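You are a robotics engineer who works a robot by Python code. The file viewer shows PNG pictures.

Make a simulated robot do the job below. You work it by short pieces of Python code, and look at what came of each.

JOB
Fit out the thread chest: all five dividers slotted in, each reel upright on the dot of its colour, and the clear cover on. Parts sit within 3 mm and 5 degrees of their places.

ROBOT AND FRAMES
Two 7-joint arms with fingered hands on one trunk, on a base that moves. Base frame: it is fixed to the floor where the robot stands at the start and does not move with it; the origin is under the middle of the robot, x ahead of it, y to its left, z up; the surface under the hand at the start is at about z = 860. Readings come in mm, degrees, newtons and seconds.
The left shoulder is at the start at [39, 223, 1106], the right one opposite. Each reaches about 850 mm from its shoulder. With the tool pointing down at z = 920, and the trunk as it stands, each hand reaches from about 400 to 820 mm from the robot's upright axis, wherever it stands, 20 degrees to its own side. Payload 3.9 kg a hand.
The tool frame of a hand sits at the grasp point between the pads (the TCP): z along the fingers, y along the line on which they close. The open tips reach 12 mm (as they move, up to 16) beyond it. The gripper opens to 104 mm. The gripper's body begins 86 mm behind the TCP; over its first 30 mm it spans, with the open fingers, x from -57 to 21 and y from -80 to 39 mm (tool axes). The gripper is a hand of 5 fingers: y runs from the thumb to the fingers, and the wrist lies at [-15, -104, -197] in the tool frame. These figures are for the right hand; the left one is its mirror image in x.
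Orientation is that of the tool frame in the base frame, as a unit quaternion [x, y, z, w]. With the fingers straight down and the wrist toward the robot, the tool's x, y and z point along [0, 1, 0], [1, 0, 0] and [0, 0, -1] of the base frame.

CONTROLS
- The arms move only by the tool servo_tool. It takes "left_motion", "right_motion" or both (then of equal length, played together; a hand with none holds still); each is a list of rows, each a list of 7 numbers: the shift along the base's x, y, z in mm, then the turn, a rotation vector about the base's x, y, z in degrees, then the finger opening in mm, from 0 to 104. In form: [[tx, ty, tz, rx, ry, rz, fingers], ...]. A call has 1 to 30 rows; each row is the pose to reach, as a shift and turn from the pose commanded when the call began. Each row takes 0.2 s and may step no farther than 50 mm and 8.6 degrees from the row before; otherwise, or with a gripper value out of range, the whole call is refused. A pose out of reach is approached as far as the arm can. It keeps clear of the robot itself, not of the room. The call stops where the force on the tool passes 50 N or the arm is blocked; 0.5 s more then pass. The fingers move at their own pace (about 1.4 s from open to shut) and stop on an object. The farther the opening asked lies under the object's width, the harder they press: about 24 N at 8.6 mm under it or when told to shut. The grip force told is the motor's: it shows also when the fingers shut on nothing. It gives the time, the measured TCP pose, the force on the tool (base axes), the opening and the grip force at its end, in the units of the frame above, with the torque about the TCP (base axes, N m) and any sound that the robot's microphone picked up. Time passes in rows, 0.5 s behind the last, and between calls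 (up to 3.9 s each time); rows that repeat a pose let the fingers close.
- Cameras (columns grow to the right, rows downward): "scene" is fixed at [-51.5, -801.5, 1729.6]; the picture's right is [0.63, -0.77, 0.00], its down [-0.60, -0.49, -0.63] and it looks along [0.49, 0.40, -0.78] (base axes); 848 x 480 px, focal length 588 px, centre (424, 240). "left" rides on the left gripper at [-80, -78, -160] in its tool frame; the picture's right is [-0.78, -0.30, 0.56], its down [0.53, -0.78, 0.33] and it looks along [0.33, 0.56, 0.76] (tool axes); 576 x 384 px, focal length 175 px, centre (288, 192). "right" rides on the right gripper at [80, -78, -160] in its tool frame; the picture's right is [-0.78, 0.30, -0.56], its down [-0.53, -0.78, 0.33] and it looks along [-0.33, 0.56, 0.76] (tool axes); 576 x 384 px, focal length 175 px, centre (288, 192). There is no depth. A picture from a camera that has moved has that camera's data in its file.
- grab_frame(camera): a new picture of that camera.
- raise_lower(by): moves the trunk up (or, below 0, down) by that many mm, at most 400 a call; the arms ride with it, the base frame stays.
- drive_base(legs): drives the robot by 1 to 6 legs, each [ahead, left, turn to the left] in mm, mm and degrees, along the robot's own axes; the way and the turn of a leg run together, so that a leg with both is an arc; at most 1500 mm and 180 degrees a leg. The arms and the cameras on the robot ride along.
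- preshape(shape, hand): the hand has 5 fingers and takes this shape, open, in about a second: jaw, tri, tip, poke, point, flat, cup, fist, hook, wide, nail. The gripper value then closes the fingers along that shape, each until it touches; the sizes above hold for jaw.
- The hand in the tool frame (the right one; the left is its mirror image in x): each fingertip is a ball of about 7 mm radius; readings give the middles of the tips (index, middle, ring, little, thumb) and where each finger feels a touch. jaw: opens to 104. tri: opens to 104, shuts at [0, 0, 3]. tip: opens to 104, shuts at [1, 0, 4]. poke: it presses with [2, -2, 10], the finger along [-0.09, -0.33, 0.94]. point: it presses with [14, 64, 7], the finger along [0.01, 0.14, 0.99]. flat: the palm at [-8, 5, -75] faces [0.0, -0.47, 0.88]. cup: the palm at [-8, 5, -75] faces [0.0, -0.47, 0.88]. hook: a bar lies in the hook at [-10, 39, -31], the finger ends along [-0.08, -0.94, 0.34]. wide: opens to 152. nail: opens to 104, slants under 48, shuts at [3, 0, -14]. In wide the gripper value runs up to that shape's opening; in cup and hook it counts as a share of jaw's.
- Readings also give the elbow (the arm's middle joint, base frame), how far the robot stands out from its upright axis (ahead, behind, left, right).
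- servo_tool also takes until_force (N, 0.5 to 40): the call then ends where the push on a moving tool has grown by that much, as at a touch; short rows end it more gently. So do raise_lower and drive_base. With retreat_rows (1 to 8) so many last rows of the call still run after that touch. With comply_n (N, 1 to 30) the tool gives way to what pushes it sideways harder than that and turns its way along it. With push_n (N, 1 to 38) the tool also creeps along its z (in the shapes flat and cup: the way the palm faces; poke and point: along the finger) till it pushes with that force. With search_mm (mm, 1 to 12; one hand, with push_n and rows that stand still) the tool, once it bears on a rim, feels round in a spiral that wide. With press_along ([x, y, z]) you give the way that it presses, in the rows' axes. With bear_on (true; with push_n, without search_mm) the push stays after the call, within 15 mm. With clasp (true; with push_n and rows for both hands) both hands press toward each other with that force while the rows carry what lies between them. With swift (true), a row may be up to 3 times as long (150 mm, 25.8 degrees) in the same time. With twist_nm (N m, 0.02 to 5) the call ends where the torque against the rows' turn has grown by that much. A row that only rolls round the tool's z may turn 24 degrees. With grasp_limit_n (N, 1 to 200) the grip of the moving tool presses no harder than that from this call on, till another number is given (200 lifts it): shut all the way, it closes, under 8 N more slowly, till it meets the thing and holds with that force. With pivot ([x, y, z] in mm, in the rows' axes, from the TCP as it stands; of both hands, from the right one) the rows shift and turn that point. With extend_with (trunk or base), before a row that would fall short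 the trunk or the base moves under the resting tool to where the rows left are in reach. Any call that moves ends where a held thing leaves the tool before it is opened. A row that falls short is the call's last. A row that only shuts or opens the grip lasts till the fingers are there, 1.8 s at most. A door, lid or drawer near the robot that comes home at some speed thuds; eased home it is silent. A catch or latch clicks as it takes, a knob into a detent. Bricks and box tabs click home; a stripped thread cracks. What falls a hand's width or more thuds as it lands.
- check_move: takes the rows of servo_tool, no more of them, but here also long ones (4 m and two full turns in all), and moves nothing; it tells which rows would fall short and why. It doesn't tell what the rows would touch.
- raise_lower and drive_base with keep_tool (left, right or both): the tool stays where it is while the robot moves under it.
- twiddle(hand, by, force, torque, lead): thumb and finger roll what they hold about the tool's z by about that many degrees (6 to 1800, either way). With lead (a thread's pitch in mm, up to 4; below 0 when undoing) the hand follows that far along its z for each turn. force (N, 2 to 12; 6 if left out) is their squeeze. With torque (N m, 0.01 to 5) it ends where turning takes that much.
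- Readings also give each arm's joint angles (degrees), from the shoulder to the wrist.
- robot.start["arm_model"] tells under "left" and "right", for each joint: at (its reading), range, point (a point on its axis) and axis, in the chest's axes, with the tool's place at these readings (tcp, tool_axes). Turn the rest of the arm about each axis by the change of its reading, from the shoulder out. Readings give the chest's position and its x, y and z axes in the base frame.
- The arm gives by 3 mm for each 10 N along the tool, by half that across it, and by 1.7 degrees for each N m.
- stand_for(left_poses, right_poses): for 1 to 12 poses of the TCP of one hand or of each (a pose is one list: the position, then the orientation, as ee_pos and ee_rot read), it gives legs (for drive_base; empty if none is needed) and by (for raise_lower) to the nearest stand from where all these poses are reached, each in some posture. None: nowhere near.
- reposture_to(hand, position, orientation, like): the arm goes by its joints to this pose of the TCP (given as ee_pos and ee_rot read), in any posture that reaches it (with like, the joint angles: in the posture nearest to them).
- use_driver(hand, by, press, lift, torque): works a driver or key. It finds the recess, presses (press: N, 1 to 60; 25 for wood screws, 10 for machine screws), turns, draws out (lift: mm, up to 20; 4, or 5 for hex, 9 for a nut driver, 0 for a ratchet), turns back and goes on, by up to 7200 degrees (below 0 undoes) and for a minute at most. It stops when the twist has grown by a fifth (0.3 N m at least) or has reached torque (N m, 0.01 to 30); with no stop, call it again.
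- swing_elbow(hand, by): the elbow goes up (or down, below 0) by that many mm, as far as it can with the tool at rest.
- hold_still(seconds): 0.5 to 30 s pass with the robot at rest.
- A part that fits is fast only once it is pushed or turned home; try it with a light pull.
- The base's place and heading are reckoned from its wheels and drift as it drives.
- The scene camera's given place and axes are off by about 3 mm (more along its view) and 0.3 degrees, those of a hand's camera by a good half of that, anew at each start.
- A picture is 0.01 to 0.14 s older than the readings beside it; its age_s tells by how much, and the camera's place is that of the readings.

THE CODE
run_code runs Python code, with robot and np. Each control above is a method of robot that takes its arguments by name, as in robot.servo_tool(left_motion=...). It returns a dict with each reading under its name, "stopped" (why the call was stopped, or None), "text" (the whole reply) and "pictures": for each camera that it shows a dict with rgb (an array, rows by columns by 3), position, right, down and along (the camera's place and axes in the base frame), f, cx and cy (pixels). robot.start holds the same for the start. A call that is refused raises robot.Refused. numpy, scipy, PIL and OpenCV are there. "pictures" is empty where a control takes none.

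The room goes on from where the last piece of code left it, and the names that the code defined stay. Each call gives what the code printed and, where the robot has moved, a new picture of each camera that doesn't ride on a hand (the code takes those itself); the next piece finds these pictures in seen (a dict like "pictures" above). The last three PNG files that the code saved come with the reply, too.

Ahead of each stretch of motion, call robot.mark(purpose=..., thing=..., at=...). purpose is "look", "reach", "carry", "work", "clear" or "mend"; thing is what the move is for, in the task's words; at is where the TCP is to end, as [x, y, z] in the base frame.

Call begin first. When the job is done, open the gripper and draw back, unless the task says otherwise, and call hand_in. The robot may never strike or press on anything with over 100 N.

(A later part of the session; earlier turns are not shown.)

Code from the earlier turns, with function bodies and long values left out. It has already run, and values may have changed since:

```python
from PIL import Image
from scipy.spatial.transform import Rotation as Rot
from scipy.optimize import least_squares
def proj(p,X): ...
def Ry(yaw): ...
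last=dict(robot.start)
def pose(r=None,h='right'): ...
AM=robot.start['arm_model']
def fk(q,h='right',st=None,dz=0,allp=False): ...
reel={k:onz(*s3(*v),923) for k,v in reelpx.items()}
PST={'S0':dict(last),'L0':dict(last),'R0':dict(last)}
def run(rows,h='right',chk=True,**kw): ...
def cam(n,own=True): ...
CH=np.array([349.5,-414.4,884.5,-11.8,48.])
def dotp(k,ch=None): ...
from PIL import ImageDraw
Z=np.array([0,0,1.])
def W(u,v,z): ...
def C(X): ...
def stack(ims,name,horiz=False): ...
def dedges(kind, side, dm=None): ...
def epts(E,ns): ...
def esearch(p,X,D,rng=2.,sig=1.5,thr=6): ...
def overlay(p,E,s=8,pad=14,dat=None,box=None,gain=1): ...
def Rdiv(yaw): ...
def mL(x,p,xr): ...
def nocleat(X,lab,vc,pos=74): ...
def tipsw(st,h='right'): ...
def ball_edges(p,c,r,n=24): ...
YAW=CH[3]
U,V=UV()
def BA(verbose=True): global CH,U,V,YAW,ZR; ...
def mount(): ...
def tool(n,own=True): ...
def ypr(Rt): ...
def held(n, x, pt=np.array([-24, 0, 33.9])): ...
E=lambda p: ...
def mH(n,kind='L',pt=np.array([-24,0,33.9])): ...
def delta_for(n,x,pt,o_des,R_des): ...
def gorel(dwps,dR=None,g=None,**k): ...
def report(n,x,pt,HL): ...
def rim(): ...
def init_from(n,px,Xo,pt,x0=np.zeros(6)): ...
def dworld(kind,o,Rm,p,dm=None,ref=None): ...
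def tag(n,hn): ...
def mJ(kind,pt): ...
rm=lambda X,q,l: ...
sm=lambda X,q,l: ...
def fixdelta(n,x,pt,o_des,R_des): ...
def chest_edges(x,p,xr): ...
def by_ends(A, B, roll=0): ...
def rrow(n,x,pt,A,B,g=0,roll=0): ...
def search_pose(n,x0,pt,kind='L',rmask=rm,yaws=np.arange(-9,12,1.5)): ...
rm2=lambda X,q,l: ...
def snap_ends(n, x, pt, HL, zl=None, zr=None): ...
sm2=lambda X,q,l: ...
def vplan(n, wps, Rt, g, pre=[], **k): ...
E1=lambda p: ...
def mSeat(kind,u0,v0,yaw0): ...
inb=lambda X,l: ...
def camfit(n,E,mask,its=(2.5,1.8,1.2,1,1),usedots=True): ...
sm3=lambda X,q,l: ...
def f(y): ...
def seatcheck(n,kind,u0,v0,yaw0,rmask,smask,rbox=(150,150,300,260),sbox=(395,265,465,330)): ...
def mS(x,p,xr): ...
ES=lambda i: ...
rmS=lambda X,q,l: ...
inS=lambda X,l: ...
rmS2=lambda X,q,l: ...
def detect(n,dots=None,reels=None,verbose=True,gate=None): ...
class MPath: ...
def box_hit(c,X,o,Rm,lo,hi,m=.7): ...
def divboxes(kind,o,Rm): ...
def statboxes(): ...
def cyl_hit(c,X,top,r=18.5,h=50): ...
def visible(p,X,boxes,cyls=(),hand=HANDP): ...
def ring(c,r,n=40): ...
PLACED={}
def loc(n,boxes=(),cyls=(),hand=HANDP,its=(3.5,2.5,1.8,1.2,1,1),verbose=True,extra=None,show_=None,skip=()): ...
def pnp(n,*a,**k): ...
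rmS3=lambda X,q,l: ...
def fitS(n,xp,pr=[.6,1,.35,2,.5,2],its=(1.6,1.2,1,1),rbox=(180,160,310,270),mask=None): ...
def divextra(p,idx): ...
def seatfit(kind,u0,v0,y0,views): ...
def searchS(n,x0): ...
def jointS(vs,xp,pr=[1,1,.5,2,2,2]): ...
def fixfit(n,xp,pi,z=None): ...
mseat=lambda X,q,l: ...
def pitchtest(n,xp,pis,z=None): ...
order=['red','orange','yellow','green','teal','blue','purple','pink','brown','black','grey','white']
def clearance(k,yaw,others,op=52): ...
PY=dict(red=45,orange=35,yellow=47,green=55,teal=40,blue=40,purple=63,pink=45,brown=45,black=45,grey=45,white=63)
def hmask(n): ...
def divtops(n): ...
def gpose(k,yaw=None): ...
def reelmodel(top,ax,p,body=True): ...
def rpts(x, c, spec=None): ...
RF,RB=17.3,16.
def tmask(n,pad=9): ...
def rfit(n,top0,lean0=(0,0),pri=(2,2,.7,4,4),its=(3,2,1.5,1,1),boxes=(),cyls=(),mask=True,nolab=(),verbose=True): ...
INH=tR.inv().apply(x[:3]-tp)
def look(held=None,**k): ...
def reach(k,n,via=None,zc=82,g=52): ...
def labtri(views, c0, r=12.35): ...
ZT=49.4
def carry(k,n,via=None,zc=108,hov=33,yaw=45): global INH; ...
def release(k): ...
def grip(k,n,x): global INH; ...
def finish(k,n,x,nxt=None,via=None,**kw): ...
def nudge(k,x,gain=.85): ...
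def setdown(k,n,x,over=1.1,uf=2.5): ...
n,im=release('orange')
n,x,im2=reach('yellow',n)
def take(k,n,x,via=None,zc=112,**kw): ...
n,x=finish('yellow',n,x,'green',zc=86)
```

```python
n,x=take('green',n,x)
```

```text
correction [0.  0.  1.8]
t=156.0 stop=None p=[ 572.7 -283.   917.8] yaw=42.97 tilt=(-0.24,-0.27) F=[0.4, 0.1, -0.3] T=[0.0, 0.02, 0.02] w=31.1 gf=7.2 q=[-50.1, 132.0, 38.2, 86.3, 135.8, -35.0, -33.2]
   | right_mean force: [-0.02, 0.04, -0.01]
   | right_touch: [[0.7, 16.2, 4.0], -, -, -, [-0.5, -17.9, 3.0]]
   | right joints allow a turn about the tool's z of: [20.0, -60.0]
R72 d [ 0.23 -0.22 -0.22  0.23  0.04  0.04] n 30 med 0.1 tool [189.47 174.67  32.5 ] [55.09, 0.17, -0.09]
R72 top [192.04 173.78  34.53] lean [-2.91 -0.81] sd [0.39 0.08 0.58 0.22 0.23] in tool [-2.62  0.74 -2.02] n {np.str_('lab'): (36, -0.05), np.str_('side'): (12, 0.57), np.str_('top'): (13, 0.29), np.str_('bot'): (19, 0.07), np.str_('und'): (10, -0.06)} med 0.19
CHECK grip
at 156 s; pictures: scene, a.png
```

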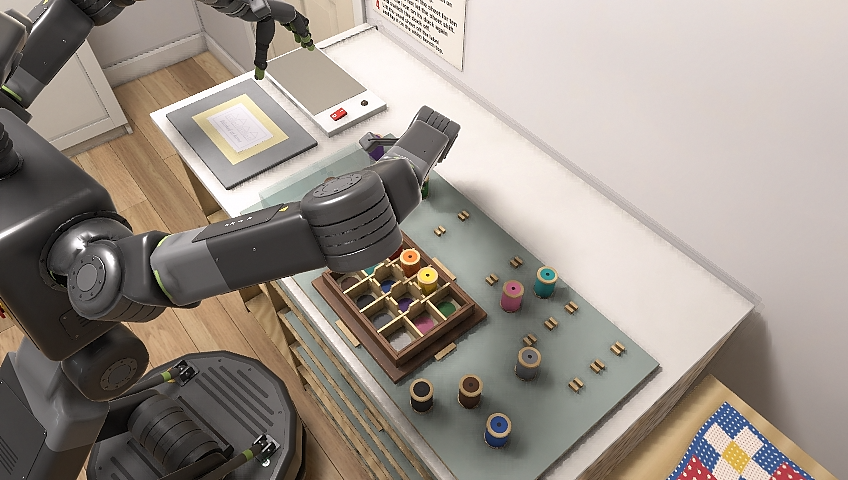

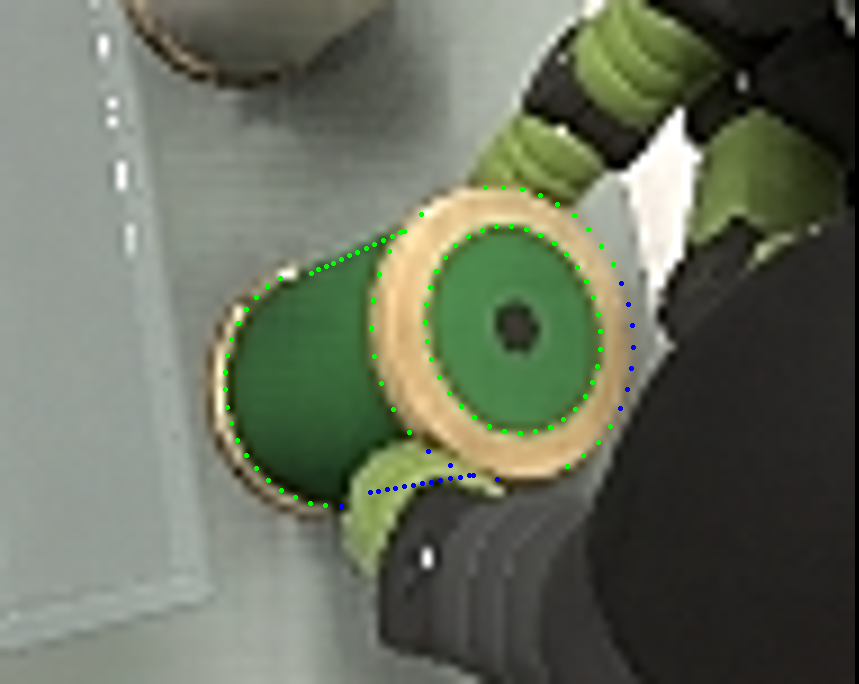

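```python
_rp=rpts
def rpts(x,c):
    X,D,L=_rp(x,c)
    top=x[:3];ax=Z+np.radians(x[3])*U+np.radians(x[4])*V;ax/=np.linalg.norm(ax)
    e1=U-(U@ax)*ax;e1/=np.linalg.norm(e1);e2=np.cross(ax,e1);d=c-top;a0=np.arctan2(d@e2,d@e1)
    an=a0+np.radians(np.linspace(-70,70,20));m=np.cos(an)[:,None]*e1+np.sin(an)[:,None]*e2
    return np.r_[X,top-HB*ax+RB*m],np.r_[D,np.cross(ax,m)],np.r_[L,['bb']*20]
HB=46.
def rfit(n,top0,lean0=(0,0),pri=(2,2,.1,4,4),its=(3,2,1.5,1,1),boxes=(),cyls=(),mask=True,nolab=(),verbose=True):
    p=cam(n);c=np.array(p['position']);x=np.r_[top0,lean0];xp=x.copy();pri=np.array(pri,float)
    mk=tmask(n) if mask is True else mask
    def rob(r,s):return np.sign(r)*s*np.sqrt(np.log1p((r/s)**2))
    for it,rg in enumerate(its):
        X,D,L=rpts(x,c);q,nn,ok=esearch(p,X,D,rg,rg*.7,thr=7);ok&=visible(p,X,list(boxes),cyls,mk)&~np.isin(L,nolab)
        if it<1: ok&=np.isin(L,['lab'])
        elif it<3: ok&=~np.isin(L,['bot'])
        f=lambda x:np.r_[rob(((proj(p,rpts(x,c)[0])-q)*nn).sum(1)[ok]/.25,1.2 if rg<2 else 3),(x-xp)/(pri if it else np.minimum(pri,[9,9,9,.1,.1]))]
        s=least_squares(f,x);x=s.x
    res=((proj(p,rpts(x,c)[0])-q)*nn).sum(1)[ok];sd=np.sqrt(np.diag(np.linalg.inv(s.jac.T@s.jac)))
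    tp,tR=tool(n)
    if verbose:
        with np.printoptions(precision=2):print(n,'top',C(x[:3]),'lean',x[3:],'in tool',tR.inv().apply(x[:3]-tp),' '.join('%s %d %.2f'%(l,(L[ok]==l).sum(),np.median(res[L[ok]==l])) for l in sorted(set(L[ok]))))
    Q=proj(p,rpts(x,c)[0]);box=(int(Q[:,0].min()-25),int(Q[:,1].min()-20),int(Q[:,0].max()+25),int(Q[:,1].max()+20));s_=8
    im=Image.fromarray(np.asarray(p['rgb']).astype(np.uint8)).crop(box);im=im.resize((im.width*s_,im.height*s_),Image.BICUBIC);dr=ImageDraw.Draw(im)
    for (a,b),o in zip((Q-box[:2])*s_,ok):dr.ellipse([a-1.5,b-1.5,a+1.5,b+1.5],fill=(0,255,0) if o else(0,0,255))
    return x,im
for m,k in [('R54','red'),('R59','orange'),('R65','yellow'),('R71','green')]:rfit(m,reel[k],pri=(2,2,.1,.05,.05));rfit(m,reel[k])
x,im=rfit('R72',reel['green']);im.save('a.png')
```

```text
R54 top [  59.42 -169.22   37.82] lean [-0.01 -0.01] in tool [ 1.7  -0.55 -4.96] bb 20 0.10 bot 20 0.09 lab 36 -0.00 side 24 -0.00 top 20 0.30 und 12 -0.00
R54 top [  59.37 -169.24   37.83] lean [-0.13 -0.06] in tool [ 1.72 -0.6  -4.98] bb 20 0.10 bot 20 -0.00 lab 36 0.00 side 24 -0.00 top 20 0.30 und 12 0.10
R59 top [  34.69 -290.8    37.85] lean [ 0.01 -0.  ] in tool [ 0.41 -0.72 -4.54] bb 20 -0.01 bot 20 -0.01 lab 36 -0.01 side 23 0.20 top 20 0.30 und 14 0.14
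R59 top [  34.73 -290.83   37.84] lean [ 0.13 -0.05] in tool [ 0.36 -0.7  -4.53] bb 20 0.04 bot 20 -0.00 lab 36 -0.01 side 23 0.20 top 20 0.31 und 14 0.13
R65 top [ -78.06 -215.25   37.84] lean [-0.03 -0.01] in tool [-0.14  0.36 -5.09] bb 20 0.11 bot 18 0.16 lab 36 -0.00 side 24 0.00 top 14 0.30 und 10 -0.09
R65 top [ -78.16 -215.26   37.86] lean [-0.29 -0.12] in tool [-0.07  0.29 -5.11] bb 20 0.02 bot 18 0.06 lab 36 0.00 side 24 -0.06 top 14 0.30 und 11 -0.09
R71 top [189.84 174.67  37.82] lean [ 0.01 -0.02] in tool [-0.12  0.67 -2.52] bb 19 0.10 bot 20 0.00 lab 36 0.00 side 24 -0.01 top 20 0.39 und 13 0.10
R71 top [189.86 174.62  37.81] lean [ 0.17 -0.32] in tool [-0.16  0.64 -2.51] bb 19 0.19 bot 20 -0.01 lab 36 0.00 side 24 -0.14 top 20 0.35 und 13 0.10
R72 top [189.74 173.48  37.83] lean [ 0.46 -0.21] in tool [-0.92 -0.82 -5.33] bb 20 0.09 bot 20 0.01 lab 36 0.00 side 12 0.19 top 14 0.40 und 10 0.00
at 156 s; pictures: a.png
```

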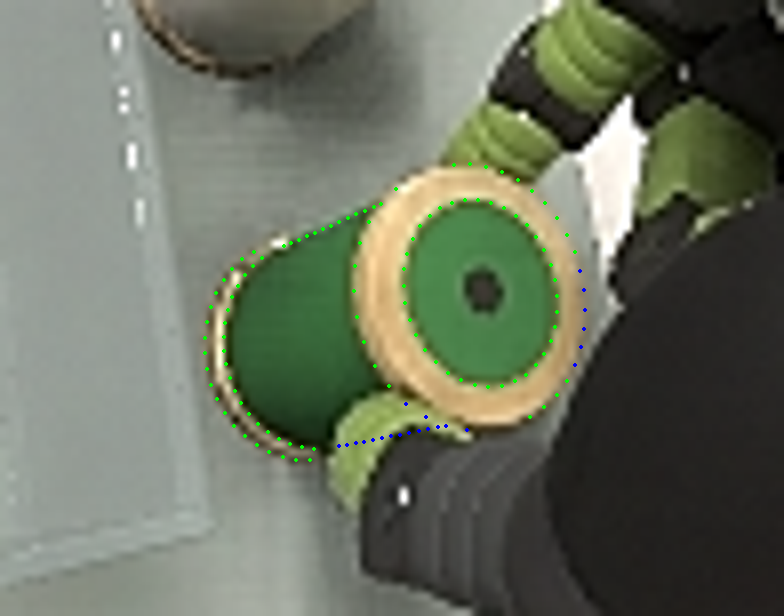

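```python
tp,tR=tool('R72');INH=tR.inv().apply(x[:3]-tp)
n,x,im=carry('green','R72',zc=112,hov=43);im.save('a.png')
```

```text
14 rows
t=159.1 stop=None p=[ 384.8 -494.1  972.7] yaw=33.03 tilt=(-0.21,-0.15) F=[-0.2, -0.4, -0.1] T=[-0.01, 0.0, 0.01] w=30.8 gf=6.5 q=[5.4, 70.5, 34.4, 100.2, 92.8, -93.3, -27.6]
   | right_touch: [[0.9, 15.9, 4.3], -, -, -, [-0.6, -17.4, 2.9]]
   | right joints allow a turn about the tool's z of: [220.0, -30.0]
R73 d [-0.77  0.04 -0.31  0.09  0.07  0.02] n 638 med 0.102 tool [ 48.81 -71.03  88.54] [44.95, -0.04, -0.16]
R73 top [ 49.34 -72.43  93.87] lean [ 0.78 -0.11] in tool [-1.38 -0.63 -5.33] bb 20 -0.12 bot 20 0.28 lab 36 0.00 side 12 0.01 top 12 0.25 und 10 0.01
at 159 s; pictures: scene, a.png
```

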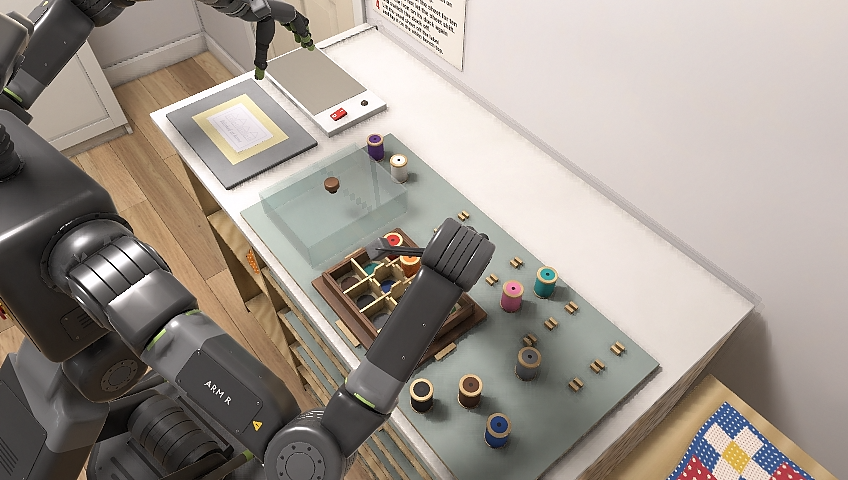

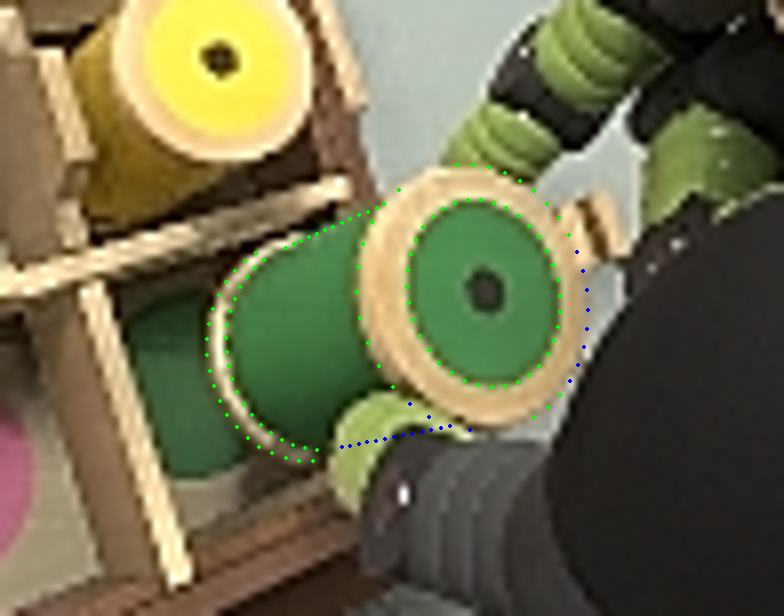

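```python
print(last['right_elbow'],[j['range'] for j in robot.start['arm_model']['right']['joints']] if 'joints' in robot.start['arm_model']['right'] else robot.start['arm_model']['right'].keys())
n,x=finish('green',n,x,'teal')
```

```text
[52.8, -535.8, 1003.2] dict_keys(['at', 'range', 'point', 'axis', 'slides', 'tcp', 'tool_axes'])
t=160.6 stop=None p=[ 384.6 -492.3  934.8] yaw=33.03 tilt=(-0.21,-0.15) F=[-0.3, -0.5, 0.0] T=[-0.02, -0.01, -0.01] w=29.8 gf=7.3 q=[2.4, 65.6, 34.8, 101.7, 88.9, -91.6, -29.8]
   | right_touch: [[0.4, 16.1, 4.1], -, -, -, [-0.2, -18.1, 3.3]]
   | right joints allow a turn about the tool's z of: [110.0, -70.0]
R74 d [ 0.31  1.63  0.14 -0.01 -0.    0.04] n 590 med 0.102 tool [ 47.98 -69.64  50.01] [44.9, -0.08, -0.23]
R74 top [ 47.81 -70.86  55.35] lean [ 0.79 -0.25] in tool [-0.75 -1.   -5.34] bb 7 0.09 bot 4 -0.26 lab 36 -0.09 side 12 0.60 top 14 0.20 und 9 -0.01
shift [ 0.3 -1.2] 5.95184911768763
t=162.2 stop=stopped in row 5 (right hand): the force on the tool changed by as much as was asked; the commanded pose now lies on the row's line, as far along as the tool got p=[ 384.9 -495.1  930. ] yaw=33.03 tilt=(-0.32,-0.35) F=[0.5, 1.0, 0.1] T=[0.03, 0.03, -0.01] w=29.5 gf=7.1 q=[2.0, 65.0, 34.8, 101.5, 88.4, -91.4, -30.5]
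   | right_touch: [[0.9, 16.1, 3.4], -, -, -, [0.6, -17.4, 2.9]]
   | right joints allow a turn about the tool's z of: [110.0, -70.0]
   | stopped in row 5 (right hand): the force on the tool changed by as much as was asked; the commanded pose now lies on the row's line, as far along as the tool got
R75 d [-0.33  0.92 -0.05 -0.03  0.06  0.06] n 583 med 0.104 tool [ 48.24 -71.08  44.34] [44.89, -0.12, -0.26]
R75 top [ 48.16 -72.35  49.42] lean [ 0.72 -1.27] in tool [-0.85 -0.98 -5.06] bb 5 -0.17 bot 3 0.16 lab 36 -0.09 side 12 0.03 top 14 0.20 und 10 -0.02
t=163.7 stop=None p=[ 385.2 -495.3  929.5] yaw=33.03 tilt=(-0.21,-0.15) F=[-1.1, 0.2, 0.2] T=[-0.02, -0.01, -0.02] w=46.4 gf=0.1 q=[2.0, 65.0, 34.7, 101.5, 88.4, -91.3, -30.6]
   | right_mean force: [0.14, -0.11, 0.08]
   | right joints allow a turn about the tool's z of: [110.0, -70.0]
R76 d [-0.37  0.89 -0.01 -0.04  0.07  0.05] n 585 med 0.107 tool [ 48.49 -71.18  43.87] [44.89, -0.09, -0.25]
R76 top [ 48.45 -72.48  49.42] lean [ 0.16 -0.33] in tool [-0.9  -0.97 -5.54] bb 5 -0.00 bot 3 0.20 lab 36 -0.05 side 23 0.30 top 14 0.20 und 14 -0.00
green off dot [ 0.4 -0.5]
9 rows
t=166.2 stop=None p=[ 526.9 -600.4  918.6] yaw=28.15 tilt=(-0.39,0.24) F=[0.1, 0.4, 0.3] T=[0.02, 0.01, 0.0] w=50.5 gf=0.0 q=[65.6, 59.4, -17.9, 46.8, 76.6, -88.0, -53.5]
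   | right joints allow a turn about the tool's z of: [160.0, -10.0]
R77 d [-0.13  0.34 -0.18 -0.13 -0.02  0.02] n 32 med 0.148 tool [ 209.77 -145.49   34.12] [39.89, -0.39, 0.06]
R77 top [ 210.82 -144.92   37.87] lean [0.14 0.  ] in tool [-0.22  1.15 -3.76] bb 19 -0.00 bot 20 -0.01 lab 36 0.00 side 24 -0.05 top 16 0.20 und 12 -0.00
at 166 s; pictures: scene, a.png
```

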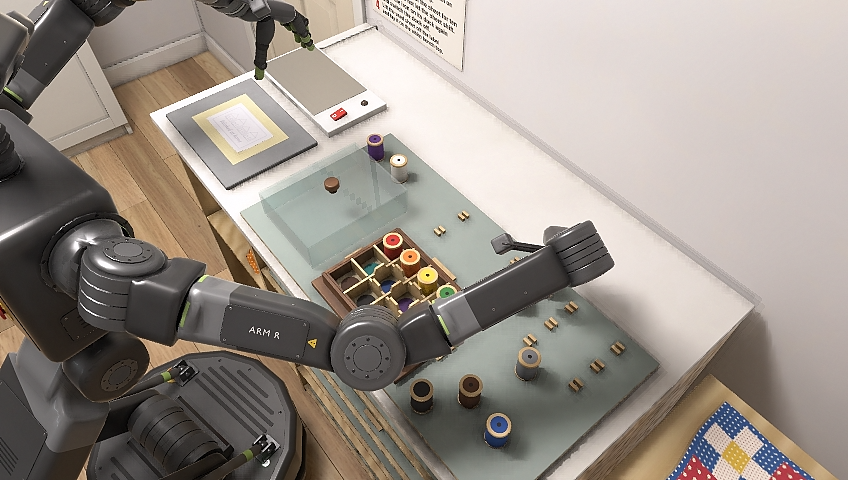

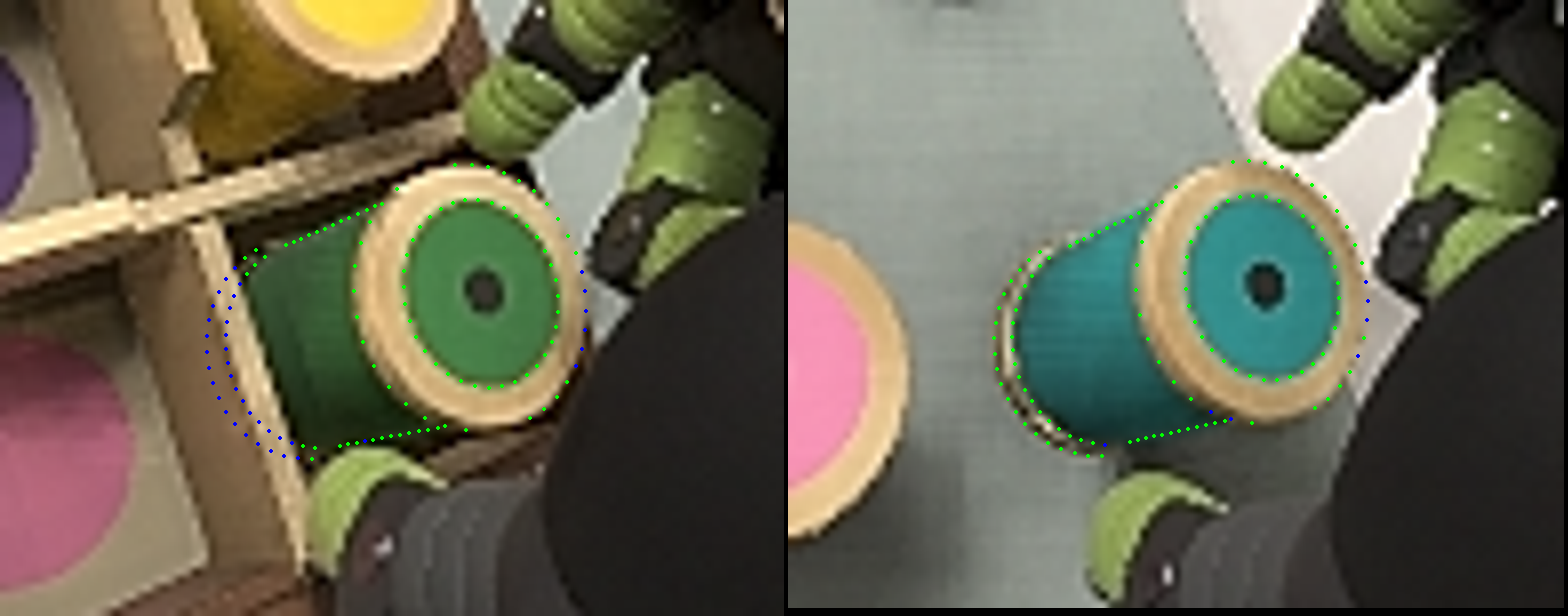

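```python
for i in range(66,78):
    m='R%d'%i;print(m,PST[m]['right_elbow'],C(np.array(PST[m]['right_elbow'])),PST[m]['right_joint angles'])
print(robot.start['arm_model']['right']['range'])
```

```text
R66 [-90.5, -512.6, 1191.5] [-413.  -186.8  306.6] [63.6, 121.5, -76.9, 91.1, 144.1, -63.7, -79.6]
R67 [14.7, -536.0, 1198.9] [-305.2 -188.   314. ] [31.2, 108.8, -28.1, 107.0, 125.3, -51.3, -33.3]
R68 [14.2, -534.9, 1193.4] [-305.9 -187.   308.5] [29.8, 108.2, -32.9, 108.2, 124.6, -45.4, -35.6]
R69 [15.2, -539.4, 1193.8] [-304.  -191.2  308.9] [30.1, 108.1, -34.1, 108.6, 124.5, -44.5, -36.0]
R70 [15.2, -539.4, 1193.8] [-304.  -191.2  308.9] [30.0, 108.1, -34.1, 108.6, 124.4, -44.4, -36.0]
R71 [235.6, -456.8, 1221.9] [-105.5  -64.8  337. ] [-49.9, 131.9, 38.3, 86.2, 135.9, -35.4, -33.2]
R72 [236.9, -458.0, 1221.0] [-104.   -65.7  336.1] [-50.1, 132.0, 38.2, 86.3, 135.8, -35.0, -33.2]
R73 [52.8, -535.8, 1003.2] [-268.  -179.9  118.3] [5.4, 70.5, 34.4, 100.2, 92.8, -93.3, -27.6]
R74 [48.0, -524.7, 976.8] [-275.  -170.    91.9] [2.4, 65.6, 34.8, 101.7, 88.9, -91.6, -29.8]
R75 [43.9, -524.2, 974.7] [-279.1 -170.4   89.8] [2.0, 65.0, 34.8, 101.5, 88.4, -91.4, -30.5]
R76 [43.9, -524.2, 974.7] [-279.1 -170.4   89.8] [2.0, 65.0, 34.7, 101.5, 88.4, -91.3, -30.6]
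R77 [198.4, -502.0, 1034.7] [-132.5 -116.7  149.8] [65.6, 59.4, -17.9, 46.8, 76.6, -88.0, -53.5]
[[-66.0, 170.0], [-23.0, 147.0], [-147.0, 147.0], [2.0, 144.0], [-164.0, 164.0], [-115.0, 115.0], [-172.0, 172.0]]
at 166 s; pictures: none, as the robot has not moved
```

```python
def simpath(q0,p0,R0_,wps,R1,st=None,k0=0.,wl=0.,N=40):
    rg=np.array(AM['right']['range']);mid=rg.mean(1);half=(rg[:,1]-rg[:,0])/2
    q=np.array(q0,float);a0,b0=fk(q,st=st);pts=np.array([p0]+list(wps));s=np.r_[0,np.cumsum(np.linalg.norm(np.diff(pts,axis=0),axis=1))]
    out=[];rv=(R1*R0_.inv()).as_rotvec()
    for t in np.linspace(0,1,N+1)[1:]:
        P=np.array([np.interp(t*s[-1],s,pts[:,k]) for k in range(3)])-p0+a0;Rr=Rot.from_rotvec(rv*t)*Rot.from_matrix(b0)
        for it in range(2):
            a,b=fk(q,st=st);J=np.zeros((6,7))
            for j in range(7):
                dq=np.zeros(7);dq[j]=.01;a2,b2=fk(q+dq,st=st);J[:3,j]=(a2-a)/.01;J[3:,j]=np.degrees(Rot.from_matrix(b2@b.T).as_rotvec())/.01
            e=np.r_[P-a,np.degrees((Rr*Rot.from_matrix(b).inv()).as_rotvec())]
            Ji=np.linalg.pinv(J);q=q+Ji@e
        q=q+(np.eye(7)-Ji@J)@(-k0*(q-mid)/half**2*1e4/N)
        out.append((q.copy(),C(fk(q,st=st,allp=True)[2][3])))
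    return out
def chk(a,b,zc,k0):
    pa,Ra=pose(PST[a]);pb,Rb=pose(PST[b]);ca,cb=C(pa),C(pb)
    o=simpath(PST[a]['right_joint angles'],pa,Ra,[W(ca[0],ca[1],zc),W(cb[0],cb[1],zc),pb],Rb,PST[a],k0)
    print(a,b,k0,o[-1][0].round(0),o[-1][1].round(0),'| real',PST[b]['right_joint angles'],C(np.array(PST[b]['right_elbow'])).round(0))
for a,b,zc in [('R55','R56',102),('R58','R59',82),('R60','R61',108),('R64','R65',82),('R66','R67',112),('R70','R71',86),('R72','R73',112),('R76','R77',82)]:
    for k0 in (0,.3):chk(a,b,zc,k0)
```

```text
R55 R56 0 [  8. 105.   0. 118. 109. -48.  -8.] [-263. -184.  300.] | real [7.6, 109.1, -3.0, 117.9, 112.9, -43.7, -10.9] [-267. -176.  323.]
R55 R56 0.3 [ 30.  83.  -8. 118.  94. -71.  -3.] [-243. -188.  185.] | real [7.6, 109.1, -3.0, 117.9, 112.9, -43.7, -10.9] [-267. -176.  323.]
R58 R59 0 [ 43. 101. -52.  58. 140. -68. -72.] [-296. -197.  265.] | real [44.2, 101.2, -52.0, 58.2, 139.5, -69.1, -71.9] [-298. -196.  262.]
R58 R59 0.3 [ 47. 100. -54.  58. 138. -69. -71.] [-298. -197.  260.] | real [44.2, 101.2, -52.0, 58.2, 139.5, -69.1, -71.9] [-298. -196.  262.]
R60 R61 0 [ 29. 104. -22. 113. 115. -52. -20.] [-289. -192.  288.] | real [28.0, 104.6, -21.6, 113.2, 115.4, -50.4, -20.8] [-290. -190.  298.]
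R60 R61 0.3 [ 38. 100. -27. 113. 111. -56. -18.] [-287. -196.  265.] | real [28.0, 104.6, -21.6, 113.2, 115.4, -50.4, -20.8] [-290. -190.  298.]
R64 R65 0 [ 63. 122. -77.  91. 145. -63. -80.] [-412. -186.  306.] | real [63.7, 121.5, -77.0, 91.0, 144.1, -63.7, -79.7] [-413. -187.  307.]
R64 R65 0.3 [ 67. 121. -78.  91. 142. -65. -78.] [-415. -188.  296.] | real [63.7, 121.5, -77.0, 91.0, 144.1, -63.7, -79.7] [-413. -187.  307.]
R66 R67 0 [ 32. 108. -28. 107. 124. -52. -32.] [-306. -190.  308.] | real [31.2, 108.8, -28.1, 107.0, 125.3, -51.3, -33.3] [-305. -188.  314.]
R66 R67 0.3 [ 42. 103. -33. 107. 118. -57. -29.] [-305. -196.  280.] | real [31.2, 108.8, -28.1, 107.0, 125.3, -51.3, -33.3] [-305. -188.  314.]
R70 R71 0 [-49. 133.  36.  85. 139. -35. -35.] [-101.  -60.  340.] | real [-49.9, 131.9, 38.3, 86.2, 135.9, -35.4, -33.2] [-105.  -65.  337.]
R70 R71 0.3 [-50. 132.  39.  85. 136. -36. -33.] [-101.  -64.  334.] | real [-49.9, 131.9, 38.3, 86.2, 135.9, -35.4, -33.2] [-105.  -65.  337.]
R72 R73 0 [  3.  71.  36. 100.  94. -92. -28.] [-270. -181.  125.] | real [5.4, 70.5, 34.4, 100.2, 92.8, -93.3, -27.6] [-268. -180.  118.]
R72 R73 0.3 [  1.  72.  36. 100.  94. -91. -28.] [-272. -182.  129.] | real [5.4, 70.5, 34.4, 100.2, 92.8, -93.3, -27.6] [-268. -180.  118.]
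R76 R77 0 [ 66.  60. -21.  47.  79. -87. -53.] [-136. -120.  151.] | real [65.6, 59.4, -17.9, 46.8, 76.6, -88.0, -53.5] [-133. -117.  150.]
R76 R77 0.3 [ 66.  60. -20.  47.  78. -87. -53.] [-135. -119.  150.] | real [65.6, 59.4, -17.9, 46.8, 76.6, -88.0, -53.5] [-133. -117.  150.]
at 166 s; pictures: none, as the robot has not moved
```

```python
RG=np.array(AM['right']['range'])
def seqsim(q,p,Rc,legs,swing={}):
    for i,(name,wps,Rt) in enumerate(legs):
        if name in swing:
            q=swingq(q,swing[name]);print('  swing ->',q.round(0),C(fk(q,allp=True)[2][3]).round(0))
        o=simpath(q,p,Rc,wps,Rt,N=24);q=o[-1][0];p=wps[-1];Rc=Rt
        E=np.array([e for _,e in o]);Q=np.array([a for a,_ in o]);mg=np.minimum(Q-RG[:,0],RG[:,1]-Q)
        near=E[:,0]>-200
        print('%-14s'%name,q.round(0),'elbow',E[-1].round(0),'min z',E[:,2].min().round(0),'over table',E[near,2].min().round(0) if near.any() else None,'margin',mg.min().round(0),'j',mg.min(0).argmin()+1)
    return q
def swingq(q,dz):
    q=np.array(q,float);a0,b0=fk(q);z0=fk(q,allp=True)[2][3][2]
    for t in np.linspace(0,1,16)[1:]:
        f=lambda q_:np.r_[fk(q_)[0]-a0,3*np.degrees(Rot.from_matrix(fk(q_)[1]@b0.T).as_rotvec()),.3*(fk(q_,allp=True)[2][3][2]-z0-dz*t),.01*(q_-q)]
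        q=least_squares(f,q).x
    return q
def reellegs(ks,start,first_carry=True):
    legs=[];c0=C(start)
    for i,k in enumerate(ks):
        P_,Rt=gpose(k);c1=C(P_)
        if not(i==0 and first_carry): legs.append(('pick '+k,[W(c0[0],c0[1],82),W(c1[0],c1[1],78),P_],Rt))
        T=dotp(k)+[0,0,45];c0=C(T);legs.append(('put '+k,[W(c1[0],c1[1],112),W(c0[0],c0[1],112),T],Ry(YAW+45)))
    return legs
rest=order[4:];print(rest)
q=seqsim(last['right_joint angles'],pose()[0],pose()[1],reellegs(rest,pose()[0]))
print('with swing now')
q=seqsim(last['right_joint angles'],pose()[0],pose()[1],reellegs(rest,pose()[0]),swing={'put teal':130})
```

```text
['teal', 'blue', 'purple', 'pink', 'brown', 'black', 'grey', 'white']
put teal       [  6.  63.  24. 128.  83. -87.  -3.] elbow [-265. -163.   77.] min z 77.0 over table 150.0 margin 16.0 j 4
pick blue      [  -5.   63.   64.   71.   79. -109.  -63.] elbow [-297. -175.   88.] min z 60.0 over table None margin 2.0 j 6
put blue       [ -2.  61.  36. 123.  86. -90. -12.] elbow [-288. -165.   71.] min z 71.0 over table None margin 0.0 j 6
pick purple    [ 69.  29. -41.  82.  68. -82. -15.] elbow [-51.  34. 101.] min z 83.0 over table 101.0 margin 21.0 j 4
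put purple     [ -5.  59.  43. 117.  88. -94. -21.] elbow [-300. -163.   63.] min z 63.0 over table 112.0 margin 18.0 j 6
pick pink      [-26. 106.  14.  69. 143. -56. -63.] elbow [-213. -170.  290.] min z 70.0 over table None margin 19.0 j 6
put pink       [ 45. 116. -54. 110. 134. -45. -50.] elbow [-354. -187.  327.] min z 284.0 over table None margin 22.0 j 5
pick brown     [ 55. 115. -68.  86. 144. -61. -75.] elbow [-365. -194.  303.] min z 303.0 over table None margin 20.0 j 5
put brown      [ 23. 128. -34. 137. 123. -20. -21.] elbow [-329. -146.  407.] min z 307.0 over table None margin 7.0 j 4
pick black     [ 63. 126. -77. 103. 142. -56. -73.] elbow [-429. -179.  318.] min z 318.0 over table None margin 7.0 j 4
put black      [ 37. 125. -47. 132. 129. -29. -34.] elbow [-363. -165.  376.] min z 321.0 over table None margin 12.0 j 4
pick grey      [ 34.  93. -30.  60. 128. -75. -69.] elbow [-265. -196.  234.] min z 231.0 over table None margin 13.0 j 4
put grey       [ 47. 124. -57. 125. 133. -37. -45.] elbow [-387. -174.  354.] min z 215.0 over table None margin 19.0 j 4
pick white     [-53. 139.  42.  84. 140. -36. -38.] elbow [-79. -32. 336.] min z 324.0 over table 336.0 margin 8.0 j 2
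put white      [ 81. 118. -77. 117. 119. -57. -41.] elbow [-412. -196.  258.] min z 238.0 over table 347.0 margin 7.0 j 2
with swing now
  swing -> [ 125.   64. -143.   47.  151.  -61.  -66.] [-146. -132.  279.]
put teal       [ 179.  111. -154.  128.   85.  -80.   -2.] elbow [-276. -179.  110.] min z 110.0 over table 285.0 margin -16.0 j 1
pick blue      [ 171.  116. -115.   71.   82. -107.  -63.] elbow [-305. -178.   94.] min z 70.0 over table None margin -13.0 j 1
put blue       [ 172.  115. -142.  123.   88.  -85.  -12.] elbow [-297. -175.   90.] min z 90.0 over table None margin -7.0 j 1
pick purple    [ 122.   32. -131.   82.  133.  -34.  -25.] elbow [-55.  17. 332.] min z 101.0 over table 332.0 margin -18.0 j 3
put purple     [ 176.  122. -137.  117.   87.  -95.  -21.] elbow [-297. -159.   58.] min z 58.0 over table 343.0 margin -15.0 j 1
pick pink      [ 222.  107. -192.   69.   95.  -83.  -47.] elbow [-206. -167.  149.] min z 64.0 over table 157.0 margin -62.0 j 1
put pink       [ 239.   67. -241.  110.  126.  -51.  -44.] elbow [-360. -197.  293.] min z 152.0 over table 155.0 margin -94.0 j 3
pick brown     [ 246.   67. -253.   86.  137.  -64.  -71.] elbow [-371. -199.  279.] min z 279.0 over table None margin -106.0 j 3
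put brown      [ 223.   65. -223.  137.  105.  -37.   -6.] elbow [-344. -187.  327.] min z 282.0 over table None margin -103.0 j 3
pick black     [ 252.   55. -259.  103.  136.  -60.  -68.] elbow [-437. -184.  292.] min z 292.0 over table None margin -112.0 j 3
put black      [ 230.   61. -234.  132.  117.  -37.  -24.] elbow [-374. -184.  331.] min z 295.0 over table None margin -110.0 j 3
pick grey      [ 232.   88. -225.   60.  125.  -76.  -69.] elbow [-265. -196.  227.] min z 226.0 over table None margin -87.0 j 3
put grey       [ 238.   60. -242.  125.  124.  -43.  -37.] elbow [-395. -186.  318.] min z 221.0 over table None margin -95.0 j 3
pick white     [ 248.  139. -222.   84.   77.  -80.  -21.] elbow [-73. -29. 113.] min z 113.0 over table 113.0 margin -92.0 j 3
put white      [ 239.   58. -246.  117.  132.  -47.  -50.] elbow [-404. -184.  321.] min z 123.0 over table 123.0 margin -99.0 j 3
at 166 s; pictures: none, as the robot has not moved
```

```python
for dz in (200,240):
    q=seqsim(last['right_joint angles'],pose()[0],pose()[1],reellegs(rest,pose()[0]),swing={'pick blue':dz});print()
```

```text
put teal       [  6.  63.  24. 128.  83. -87.  -3.] elbow [-265. -163.   77.] min z 77.0 over table 150.0 margin 16.0 j 4
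  swing -> [-138.   77.  143.  128.  100.  -46.   -4.] [-300. -197.  277.]
pick blue      [-114.   69.  106.   71.  140.  -70.  -77.] elbow [-360. -201.  273.] min z 273.0 over table None margin -71.0 j 1
put blue       [-134.   71.  134.  123.  112.  -43.  -20.] elbow [-329. -195.  300.] min z 276.0 over table None margin -68.0 j 1
pick purple    [-109.  149.  136.   82.   70.  -80.  -14.] elbow [-50.  27. 109.] min z 109.0 over table 109.0 margin -72.0 j 1
put purple     [-134.   66.  129.  117.  124.  -43.  -36.] elbow [-346. -191.  317.] min z 120.0 over table 120.0 margin -79.0 j 1
pick pink      [-133.  103.  157.   69.  101.  -78.  -48.] elbow [-212. -173.  169.] min z 169.0 over table None margin -73.0 j 1
put pink       [-129.   65.  124.  110.  130.  -47.  -47.] elbow [-357. -192.  312.] min z 170.0 over table 176.0 margin -72.0 j 1
pick brown     [-120.   66.  110.   86.  141.  -62.  -73.] elbow [-368. -196.  293.] min z 293.0 over table None margin -63.0 j 1
put brown      [-150.   58.  143.  137.  113.  -26.  -13.] elbow [-336. -165.  377.] min z 297.0 over table None margin -84.0 j 1
pick black     [-113.   55.  102.  103.  140.  -57.  -70.] elbow [-433. -181.  307.] min z 307.0 over table None margin -82.0 j 1
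put black      [-138.   58.  131.  132.  123.  -33.  -29.] elbow [-368. -174.  358.] min z 310.0 over table None margin -72.0 j 1
pick grey      [-138.   87.  143.   60.  126.  -75.  -69.] elbow [-265. -196.  230.] min z 228.0 over table None margin -72.0 j 1
put grey       [-129.   57.  121.  125.  129.  -39.  -41.] elbow [-390. -179.  340.] min z 219.0 over table None margin -70.0 j 1
pick white     [-235.   42.  225.   84.  138.  -37.  -36.] elbow [-79. -35. 331.] min z 258.0 over table 331.0 margin -169.0 j 1
put white      [-184.  131.  237.  117.   86. -110.  -29.] elbow [-313. -135.   18.] min z 18.0 over table 342.0 margin -166.0 j 1

put teal       [  6.  63.  24. 128.  83. -87.  -3.] elbow [-265. -163.   77.] min z 77.0 over table 150.0 margin 16.0 j 4
  swing -> [-152.   71.  152.  128.  105.  -38.   -6.] [-299. -187.  317.]
pick blue      [-118.   69.  107.   71.  143.  -69.  -78.] elbow [-358. -199.  280.] min z 280.0 over table None margin -85.0 j 1
put blue       [-142.   68.  139.  123.  116.  -39.  -23.] elbow [-327. -189.  321.] min z 284.0 over table None margin -76.0 j 1
pick purple    [-239.   33.  230.   82.  132.  -35.  -25.] elbow [-54.  16. 329.] min z 174.0 over table 329.0 margin -173.0 j 1
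put purple     [-186.  121.  223.  117.   88.  -94.  -21.] elbow [-301. -164.   64.] min z 64.0 over table 341.0 margin -170.0 j 1
pick pink      [-208.   75.  198.   69.  140.  -57.  -61.] elbow [-215. -172.  283.] min z 71.0 over table None margin -142.0 j 1
put pink       [-138.   63.  128.  110.  137.  -44.  -52.] elbow [-351. -184.  336.] min z 258.0 over table None margin -140.0 j 1
pick brown     [-128.   65.  113.   86.  146.  -60.  -76.] elbow [-363. -193.  309.] min z 309.0 over table None margin -72.0 j 1
put brown      [-159.   50.  146.  137.  129.  -18.  -26.] elbow [-325. -137.  419.] min z 313.0 over table None margin -93.0 j 1
pick black     [-119.   54.  104.  103.  144.  -55.  -74.] elbow [-427. -177.  324.] min z 324.0 over table None margin -91.0 j 1
put black      [-146.   54.  134.  132.  132.  -27.  -37.] elbow [-360. -159.  387.] min z 328.0 over table None margin -80.0 j 1
pick grey      [-151.   86.  154.   60.  129.  -74.  -70.] elbow [-265. -195.  238.] min z 235.0 over table None margin -85.0 j 1
put grey       [-131.   57.  122.  125.  131.  -38.  -43.] elbow [-389. -177.  346.] min z 208.0 over table None margin -85.0 j 1
pick white     [-234.   42.  224.   84.  138.  -37.  -37.] elbow [-79. -34. 332.] min z 289.0 over table 332.0 margin -168.0 j 1
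put white      [-183.  131.  237.  117.   86. -111.  -29.] elbow [-311. -134.   17.] min z 17.0 over table 343.0 margin -166.0 j 1
at 166 s; pictures: none, as the robot has not moved
```

```python
import time
m_=AM['right'];AX=np.array(m_['axis'],float);AX/=np.linalg.norm(AX,axis=1)[:,None];PT=np.array(m_['point'],float);AT=np.array(m_['at'],float)
KK=np.array([[[0,-a[2],a[1]],[a[2],0,-a[0]],[-a[1],a[0],0]] for a in AX]);KK2=KK@KK;TCP0=np.array(m_['tcp'],float);TA=np.array(m_['tool_axes']).T
def fkj(q):
    Cm=np.array(last['chest axes']).T;Rm=Cm.copy();t=np.array(last['chest position'],float);P=np.zeros((7,3));A=np.zeros((7,3));an=np.radians(q-AT)
    Rs=np.eye(3)+np.sin(an)[:,None,None]*KK+(1-np.cos(an))[:,None,None]*KK2
    for i in range(7):
        P[i]=Rm@PT[i]+t;A[i]=Rm@AX[i];Rm=Rm@Rs[i];t=P[i]-Rm@PT[i]
    p=Rm@TCP0+t
    return p,Rm@TA,np.r_[np.cross(A,p-P).T*np.pi/180,A.T],P
CM=np.c_[U,V,Z]
def fsim(q,p0,y0,wps,y1,N=24):
    q=np.array(q,float);a0,b0,_,_=fkj(q);pts=np.array([p0]+list(wps));s=np.r_[0,np.cumsum(np.linalg.norm(np.diff(pts,axis=0),axis=1))]
    ts=np.linspace(0,1,N+1)[1:];PP=np.stack([np.interp(ts*s[-1],s,pts[:,k]) for k in range(3)],1)-p0+a0;Q=[];E=[]
    for t,P in zip(ts,PP):
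        an=np.radians((y1-y0)*np.clip((t-.1)/.75,0,1));c,s_=np.cos(an),np.sin(an);Rr=np.array([[c,-s_,0],[s_,c,0],[0,0,1]])@b0
        for it in range(2):
            a,b,J,Pj=fkj(q);M=Rr@b.T;e=np.r_[P-a,np.degrees(.5*np.array([M[2,1]-M[1,2],M[0,2]-M[2,0],M[1,0]-M[0,1]]))]
            q=q+J.T@np.linalg.solve(J@J.T,e)
        Q.append(q);E.append(Pj[3])
    Q=np.array(Q);E=(np.array(E)-CH[:3])@CM;mg=np.minimum(Q-RG[:,0],RG[:,1]-Q).min()
    near=E[:,0]>-200;return q,mg,(E[near,2].min() if near.any() else 400),E[:,2].min(),E[-1]
def pickleg(q,p,y,k,py=None):
    py=PY[k] if py is None else py
    P_=reel[k]-[0,0,4];c0=C(p);c1=C(P_);return fsim(q,p,y,[W(c0[0],c0[1],82),W(c1[0],c1[1],78),P_],py),P_,py
def putleg(q,p,y,k):
    T=dotp(k)+[0,0,45];c0=C(p);c1=C(T);return fsim(q,p,y,[W(c0[0],c0[1],112),W(c1[0],c1[1],112),T],45),T,45
def search(q,p,y,ks,beam=60):
    B=[(99.,[],q,p,y,[])]
    for depth in range(len(ks)):
        NB=[]
        for sc,od,q,p,y,log in B:
            for k in ks:
                if k in od:continue
                a,p1,y1=pickleg(q,p,y,k);b,p2,y2=putleg(a[0],p1,y1,k)
                s=min(sc,a[1],b[1]+(6 if k=='brown' else 2 if k in('black','white') else 0),(a[2]-130)/3,(b[2]-130)/3,(min(a[3],b[3])-20)/3)
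                if s>2:NB.append((s,od+[k],b[0],p2,y2,log+[(k,a,b)]))
        NB.sort(key=lambda t:-t[0]);seen_={};B=[]
        for t in NB:
            key=(frozenset(t[1]),t[1][-1],t[2][1]>90)
            if key not in seen_:seen_[key]=1;B.append(t)
        # keep those that did the hard ones early too
        B.sort(key=lambda t:-(min(t[0],11)+3*sum(k in t[1] for k in('purple','white'))));B=B[:beam]
    return B
t0=time.time();b,p2,y2=putleg(last['right_joint angles'],pose()[0],40,'teal');print(b)
B=search(b[0],p2,y2,rest[1:],40);print(time.time()-t0)
for t in B[:12]:print(round(t[0],1),t[1],t[2].round(0))
for k,a,b in B[0][5]:print(k,a[0].round(0),np.round(a[1:4]),b[0].round(0),np.round(b[1:4]))
```

```text
(array([  6. ,  63.3,  23.5, 128.1,  83. , -87.3,  -2.9]), np.float64(15.940697578532195), np.float64(150.52713920791405), np.float64(78.35868666592307), array([-265.1, -163.1,   78.4]))
0.31490492820739746
Traceback (most recent call last):
  File "code110", line 49, in <module>
    for k,a,b in B[0][5]:print(k,a[0].round(0),np.round(a[1:4]),b[0].round(0),np.round(b[1:4]))
                 ~^^^
IndexError: list index out of range
at 166 s; pictures: none, as the robot has not moved
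```

```python
b0,p2,y2=putleg(last['right_joint angles'],pose()[0],40,'teal')
for k in rest[1:]:
    for py in sorted({PY[k],10,25,65}):
        a,p1,y1=pickleg(b0[0],p2,y2,k,py);b,_,_=putleg(a[0],p1,y1,k)
        print(k,py,a[0].round(0),np.round(a[1:4]),b[0].round(0),np.round(b[1:4]))
```

```text
blue 10 [  -7.   55.   70.   87.   66. -102.  -35.] [  7. 400.  50.] [ -2.  62.  35. 123.  86. -90. -12.] [  5. 400.  61.]
blue 25 [  -6.   59.   68.   79.   73. -105.  -49.] [  5. 400.  55.] [ -2.  62.  35. 123.  86. -90. -12.] [  3. 400.  73.]
blue 40 [  -5.   64.   64.   70.   79. -109.  -63.] [  2. 400.  60.] [ -2.  62.  35. 123.  86. -90. -12.] [  0. 400.  72.]
blue 65 [  -1.   73.   49.   55.   90. -115.  -88.] [ -4. 400.  69.] [  0.  60.  35. 123.  85. -92. -12.] [ -5. 400.  64.]
purple 10 [ 69.  26. -47.  94.  36. -95.  45.] [15. 94. 90.] [  0.  56.  41. 117.  85. -99. -21.] [ 13. 105.  48.]
purple 25 [ 68.  28. -44.  93.  44. -88.  30.] [16. 92. 90.] [ -0.  57.  41. 117.  85. -98. -21.] [ 14. 103.  49.]
purple 63 [ 69.  28. -40.  81.  68. -83. -16.] [16. 99. 90.] [ -1.  57.  42. 117.  86. -97. -21.] [ 15. 110.  52.]
purple 65 [ 69.  28. -40.  80.  69. -84. -18.] [ 16. 100.  90.] [ -1.  57.  42. 117.  86. -97. -21.] [ 15. 111.  52.]
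pink 10 [ 19.  74.   8.  88.  74. -73.  -2.] [ 16. 400.  88.] [   2.   55.   46.  110.   84. -104.  -30.] [  8. 400.  41.]
pink 25 [ 26.  73.   3.  81.  84. -76. -23.] [ 16. 400.  88.] [   1.   55.   46.  110.   85. -104.  -30.] [  8. 159.  41.]
pink 45 [ 41.  69.  -6.  69.  90. -87. -47.] [ 16. 134.  88.] [   1.   55.   46.  110.   85. -104.  -30.] [  9. 138.  43.]
pink 65 [  57.   64.  -14.   55.   89. -101.  -70.] [ 10. 141.  88.] [   0.   56.   46.  110.   85. -103.  -30.] [  8. 146.  45.]
brown 10 [  -7.   51.   65.  102.   67. -102.  -23.] [  8. 400.  29.] [ -3.  58.  37. 137.  85. -93.  -1.] [  4. 400.  39.]
brown 25 [  -6.   54.   64.   95.   74. -105.  -37.] [  6. 400.  41.] [ -3.  58.  37. 137.  85. -92.  -1.] [  3. 400.  51.]
brown 45 [  -4.   59.   60.   85.   83. -110.  -54.] [  2. 400.  63.] [ -3.  58.  36. 137.  85. -93.  -1.] [  0. 400.  54.]
brown 65 [  -1.   65.   51.   76.   90. -115.  -72.] [ -3. 400.  71.] [ -2.  57.  36. 137.  84. -93.  -1.] [ -4. 400.  52.]
black 10 [ -10.   42.   74.  117.   69. -110.  -19.] [  0. 400.  -3.] [ -6.  54.  46. 131.  87. -98. -11.] [ -3. 400.   5.]
black 25 [  -9.   45.   73.  111.   76. -113.  -32.] [ -2. 400.   6.] [ -6.  54.  46. 131.  87. -98. -11.] [ -4. 400.  14.]
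black 45 [  -8.   49.   70.  103.   85. -118.  -47.] [ -6. 400.  22.] [ -6.  54.  46. 131.  87. -98. -11.] [ -8. 400.  29.]
black 65 [  -6.   54.   65.   95.   91. -124.  -62.] [-11. 400.  41.] [ -6.  53.  46. 131.  87. -99. -11.] [-12. 400.  36.]
grey 10 [  3.  65.  42.  81.  70. -87. -23.] [ 16. 400.  80.] [  -1.   48.   51.  125.   86. -108.  -21.] [  4. 400.  13.]
grey 25 [  6.  69.  37.  73.  80. -89. -40.] [ 16. 400.  84.] [  -1.   48.   51.  125.   85. -109.  -21.] [  4. 400.  11.]
grey 45 [ 16.  78.  17.  59.  99. -91. -63.] [ 16. 400.  88.] [   5.   45.   50.  125.   83. -114.  -21.] [ -2. 400.  -3.]
grey 65 [  53.   74.  -13.   43.   94. -105.  -86.] [  5. 168.  90.] [  21.   34.   50.  125.   72. -132.  -26.] [-22.   3. -31.]
white 10 [ 64.  37. -40. 100.  40. -93.  39.] [16. 88. 88.] [  -3.   49.   56.  117.   86. -111.  -29.] [ 1. 98. 17.]
white 25 [ 63.  38. -38.  98.  49. -87.  23.] [16. 87. 87.] [  -3.   49.   56.  117.   86. -111.  -29.] [ 1. 98. 18.]
white 63 [ 65.  37. -34.  84.  73. -85. -22.] [16. 95. 88.] [  -3.   49.   56.  117.   86. -111.  -29.] [  1. 106.  18.]
white 65 [ 65.  37. -34.  83.  74. -86. -24.] [16. 96. 88.] [  -3.   49.   56.  117.   86. -111.  -29.] [  1. 107.  18.]
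at 166 s; pictures: none, as the robot has not moved
```

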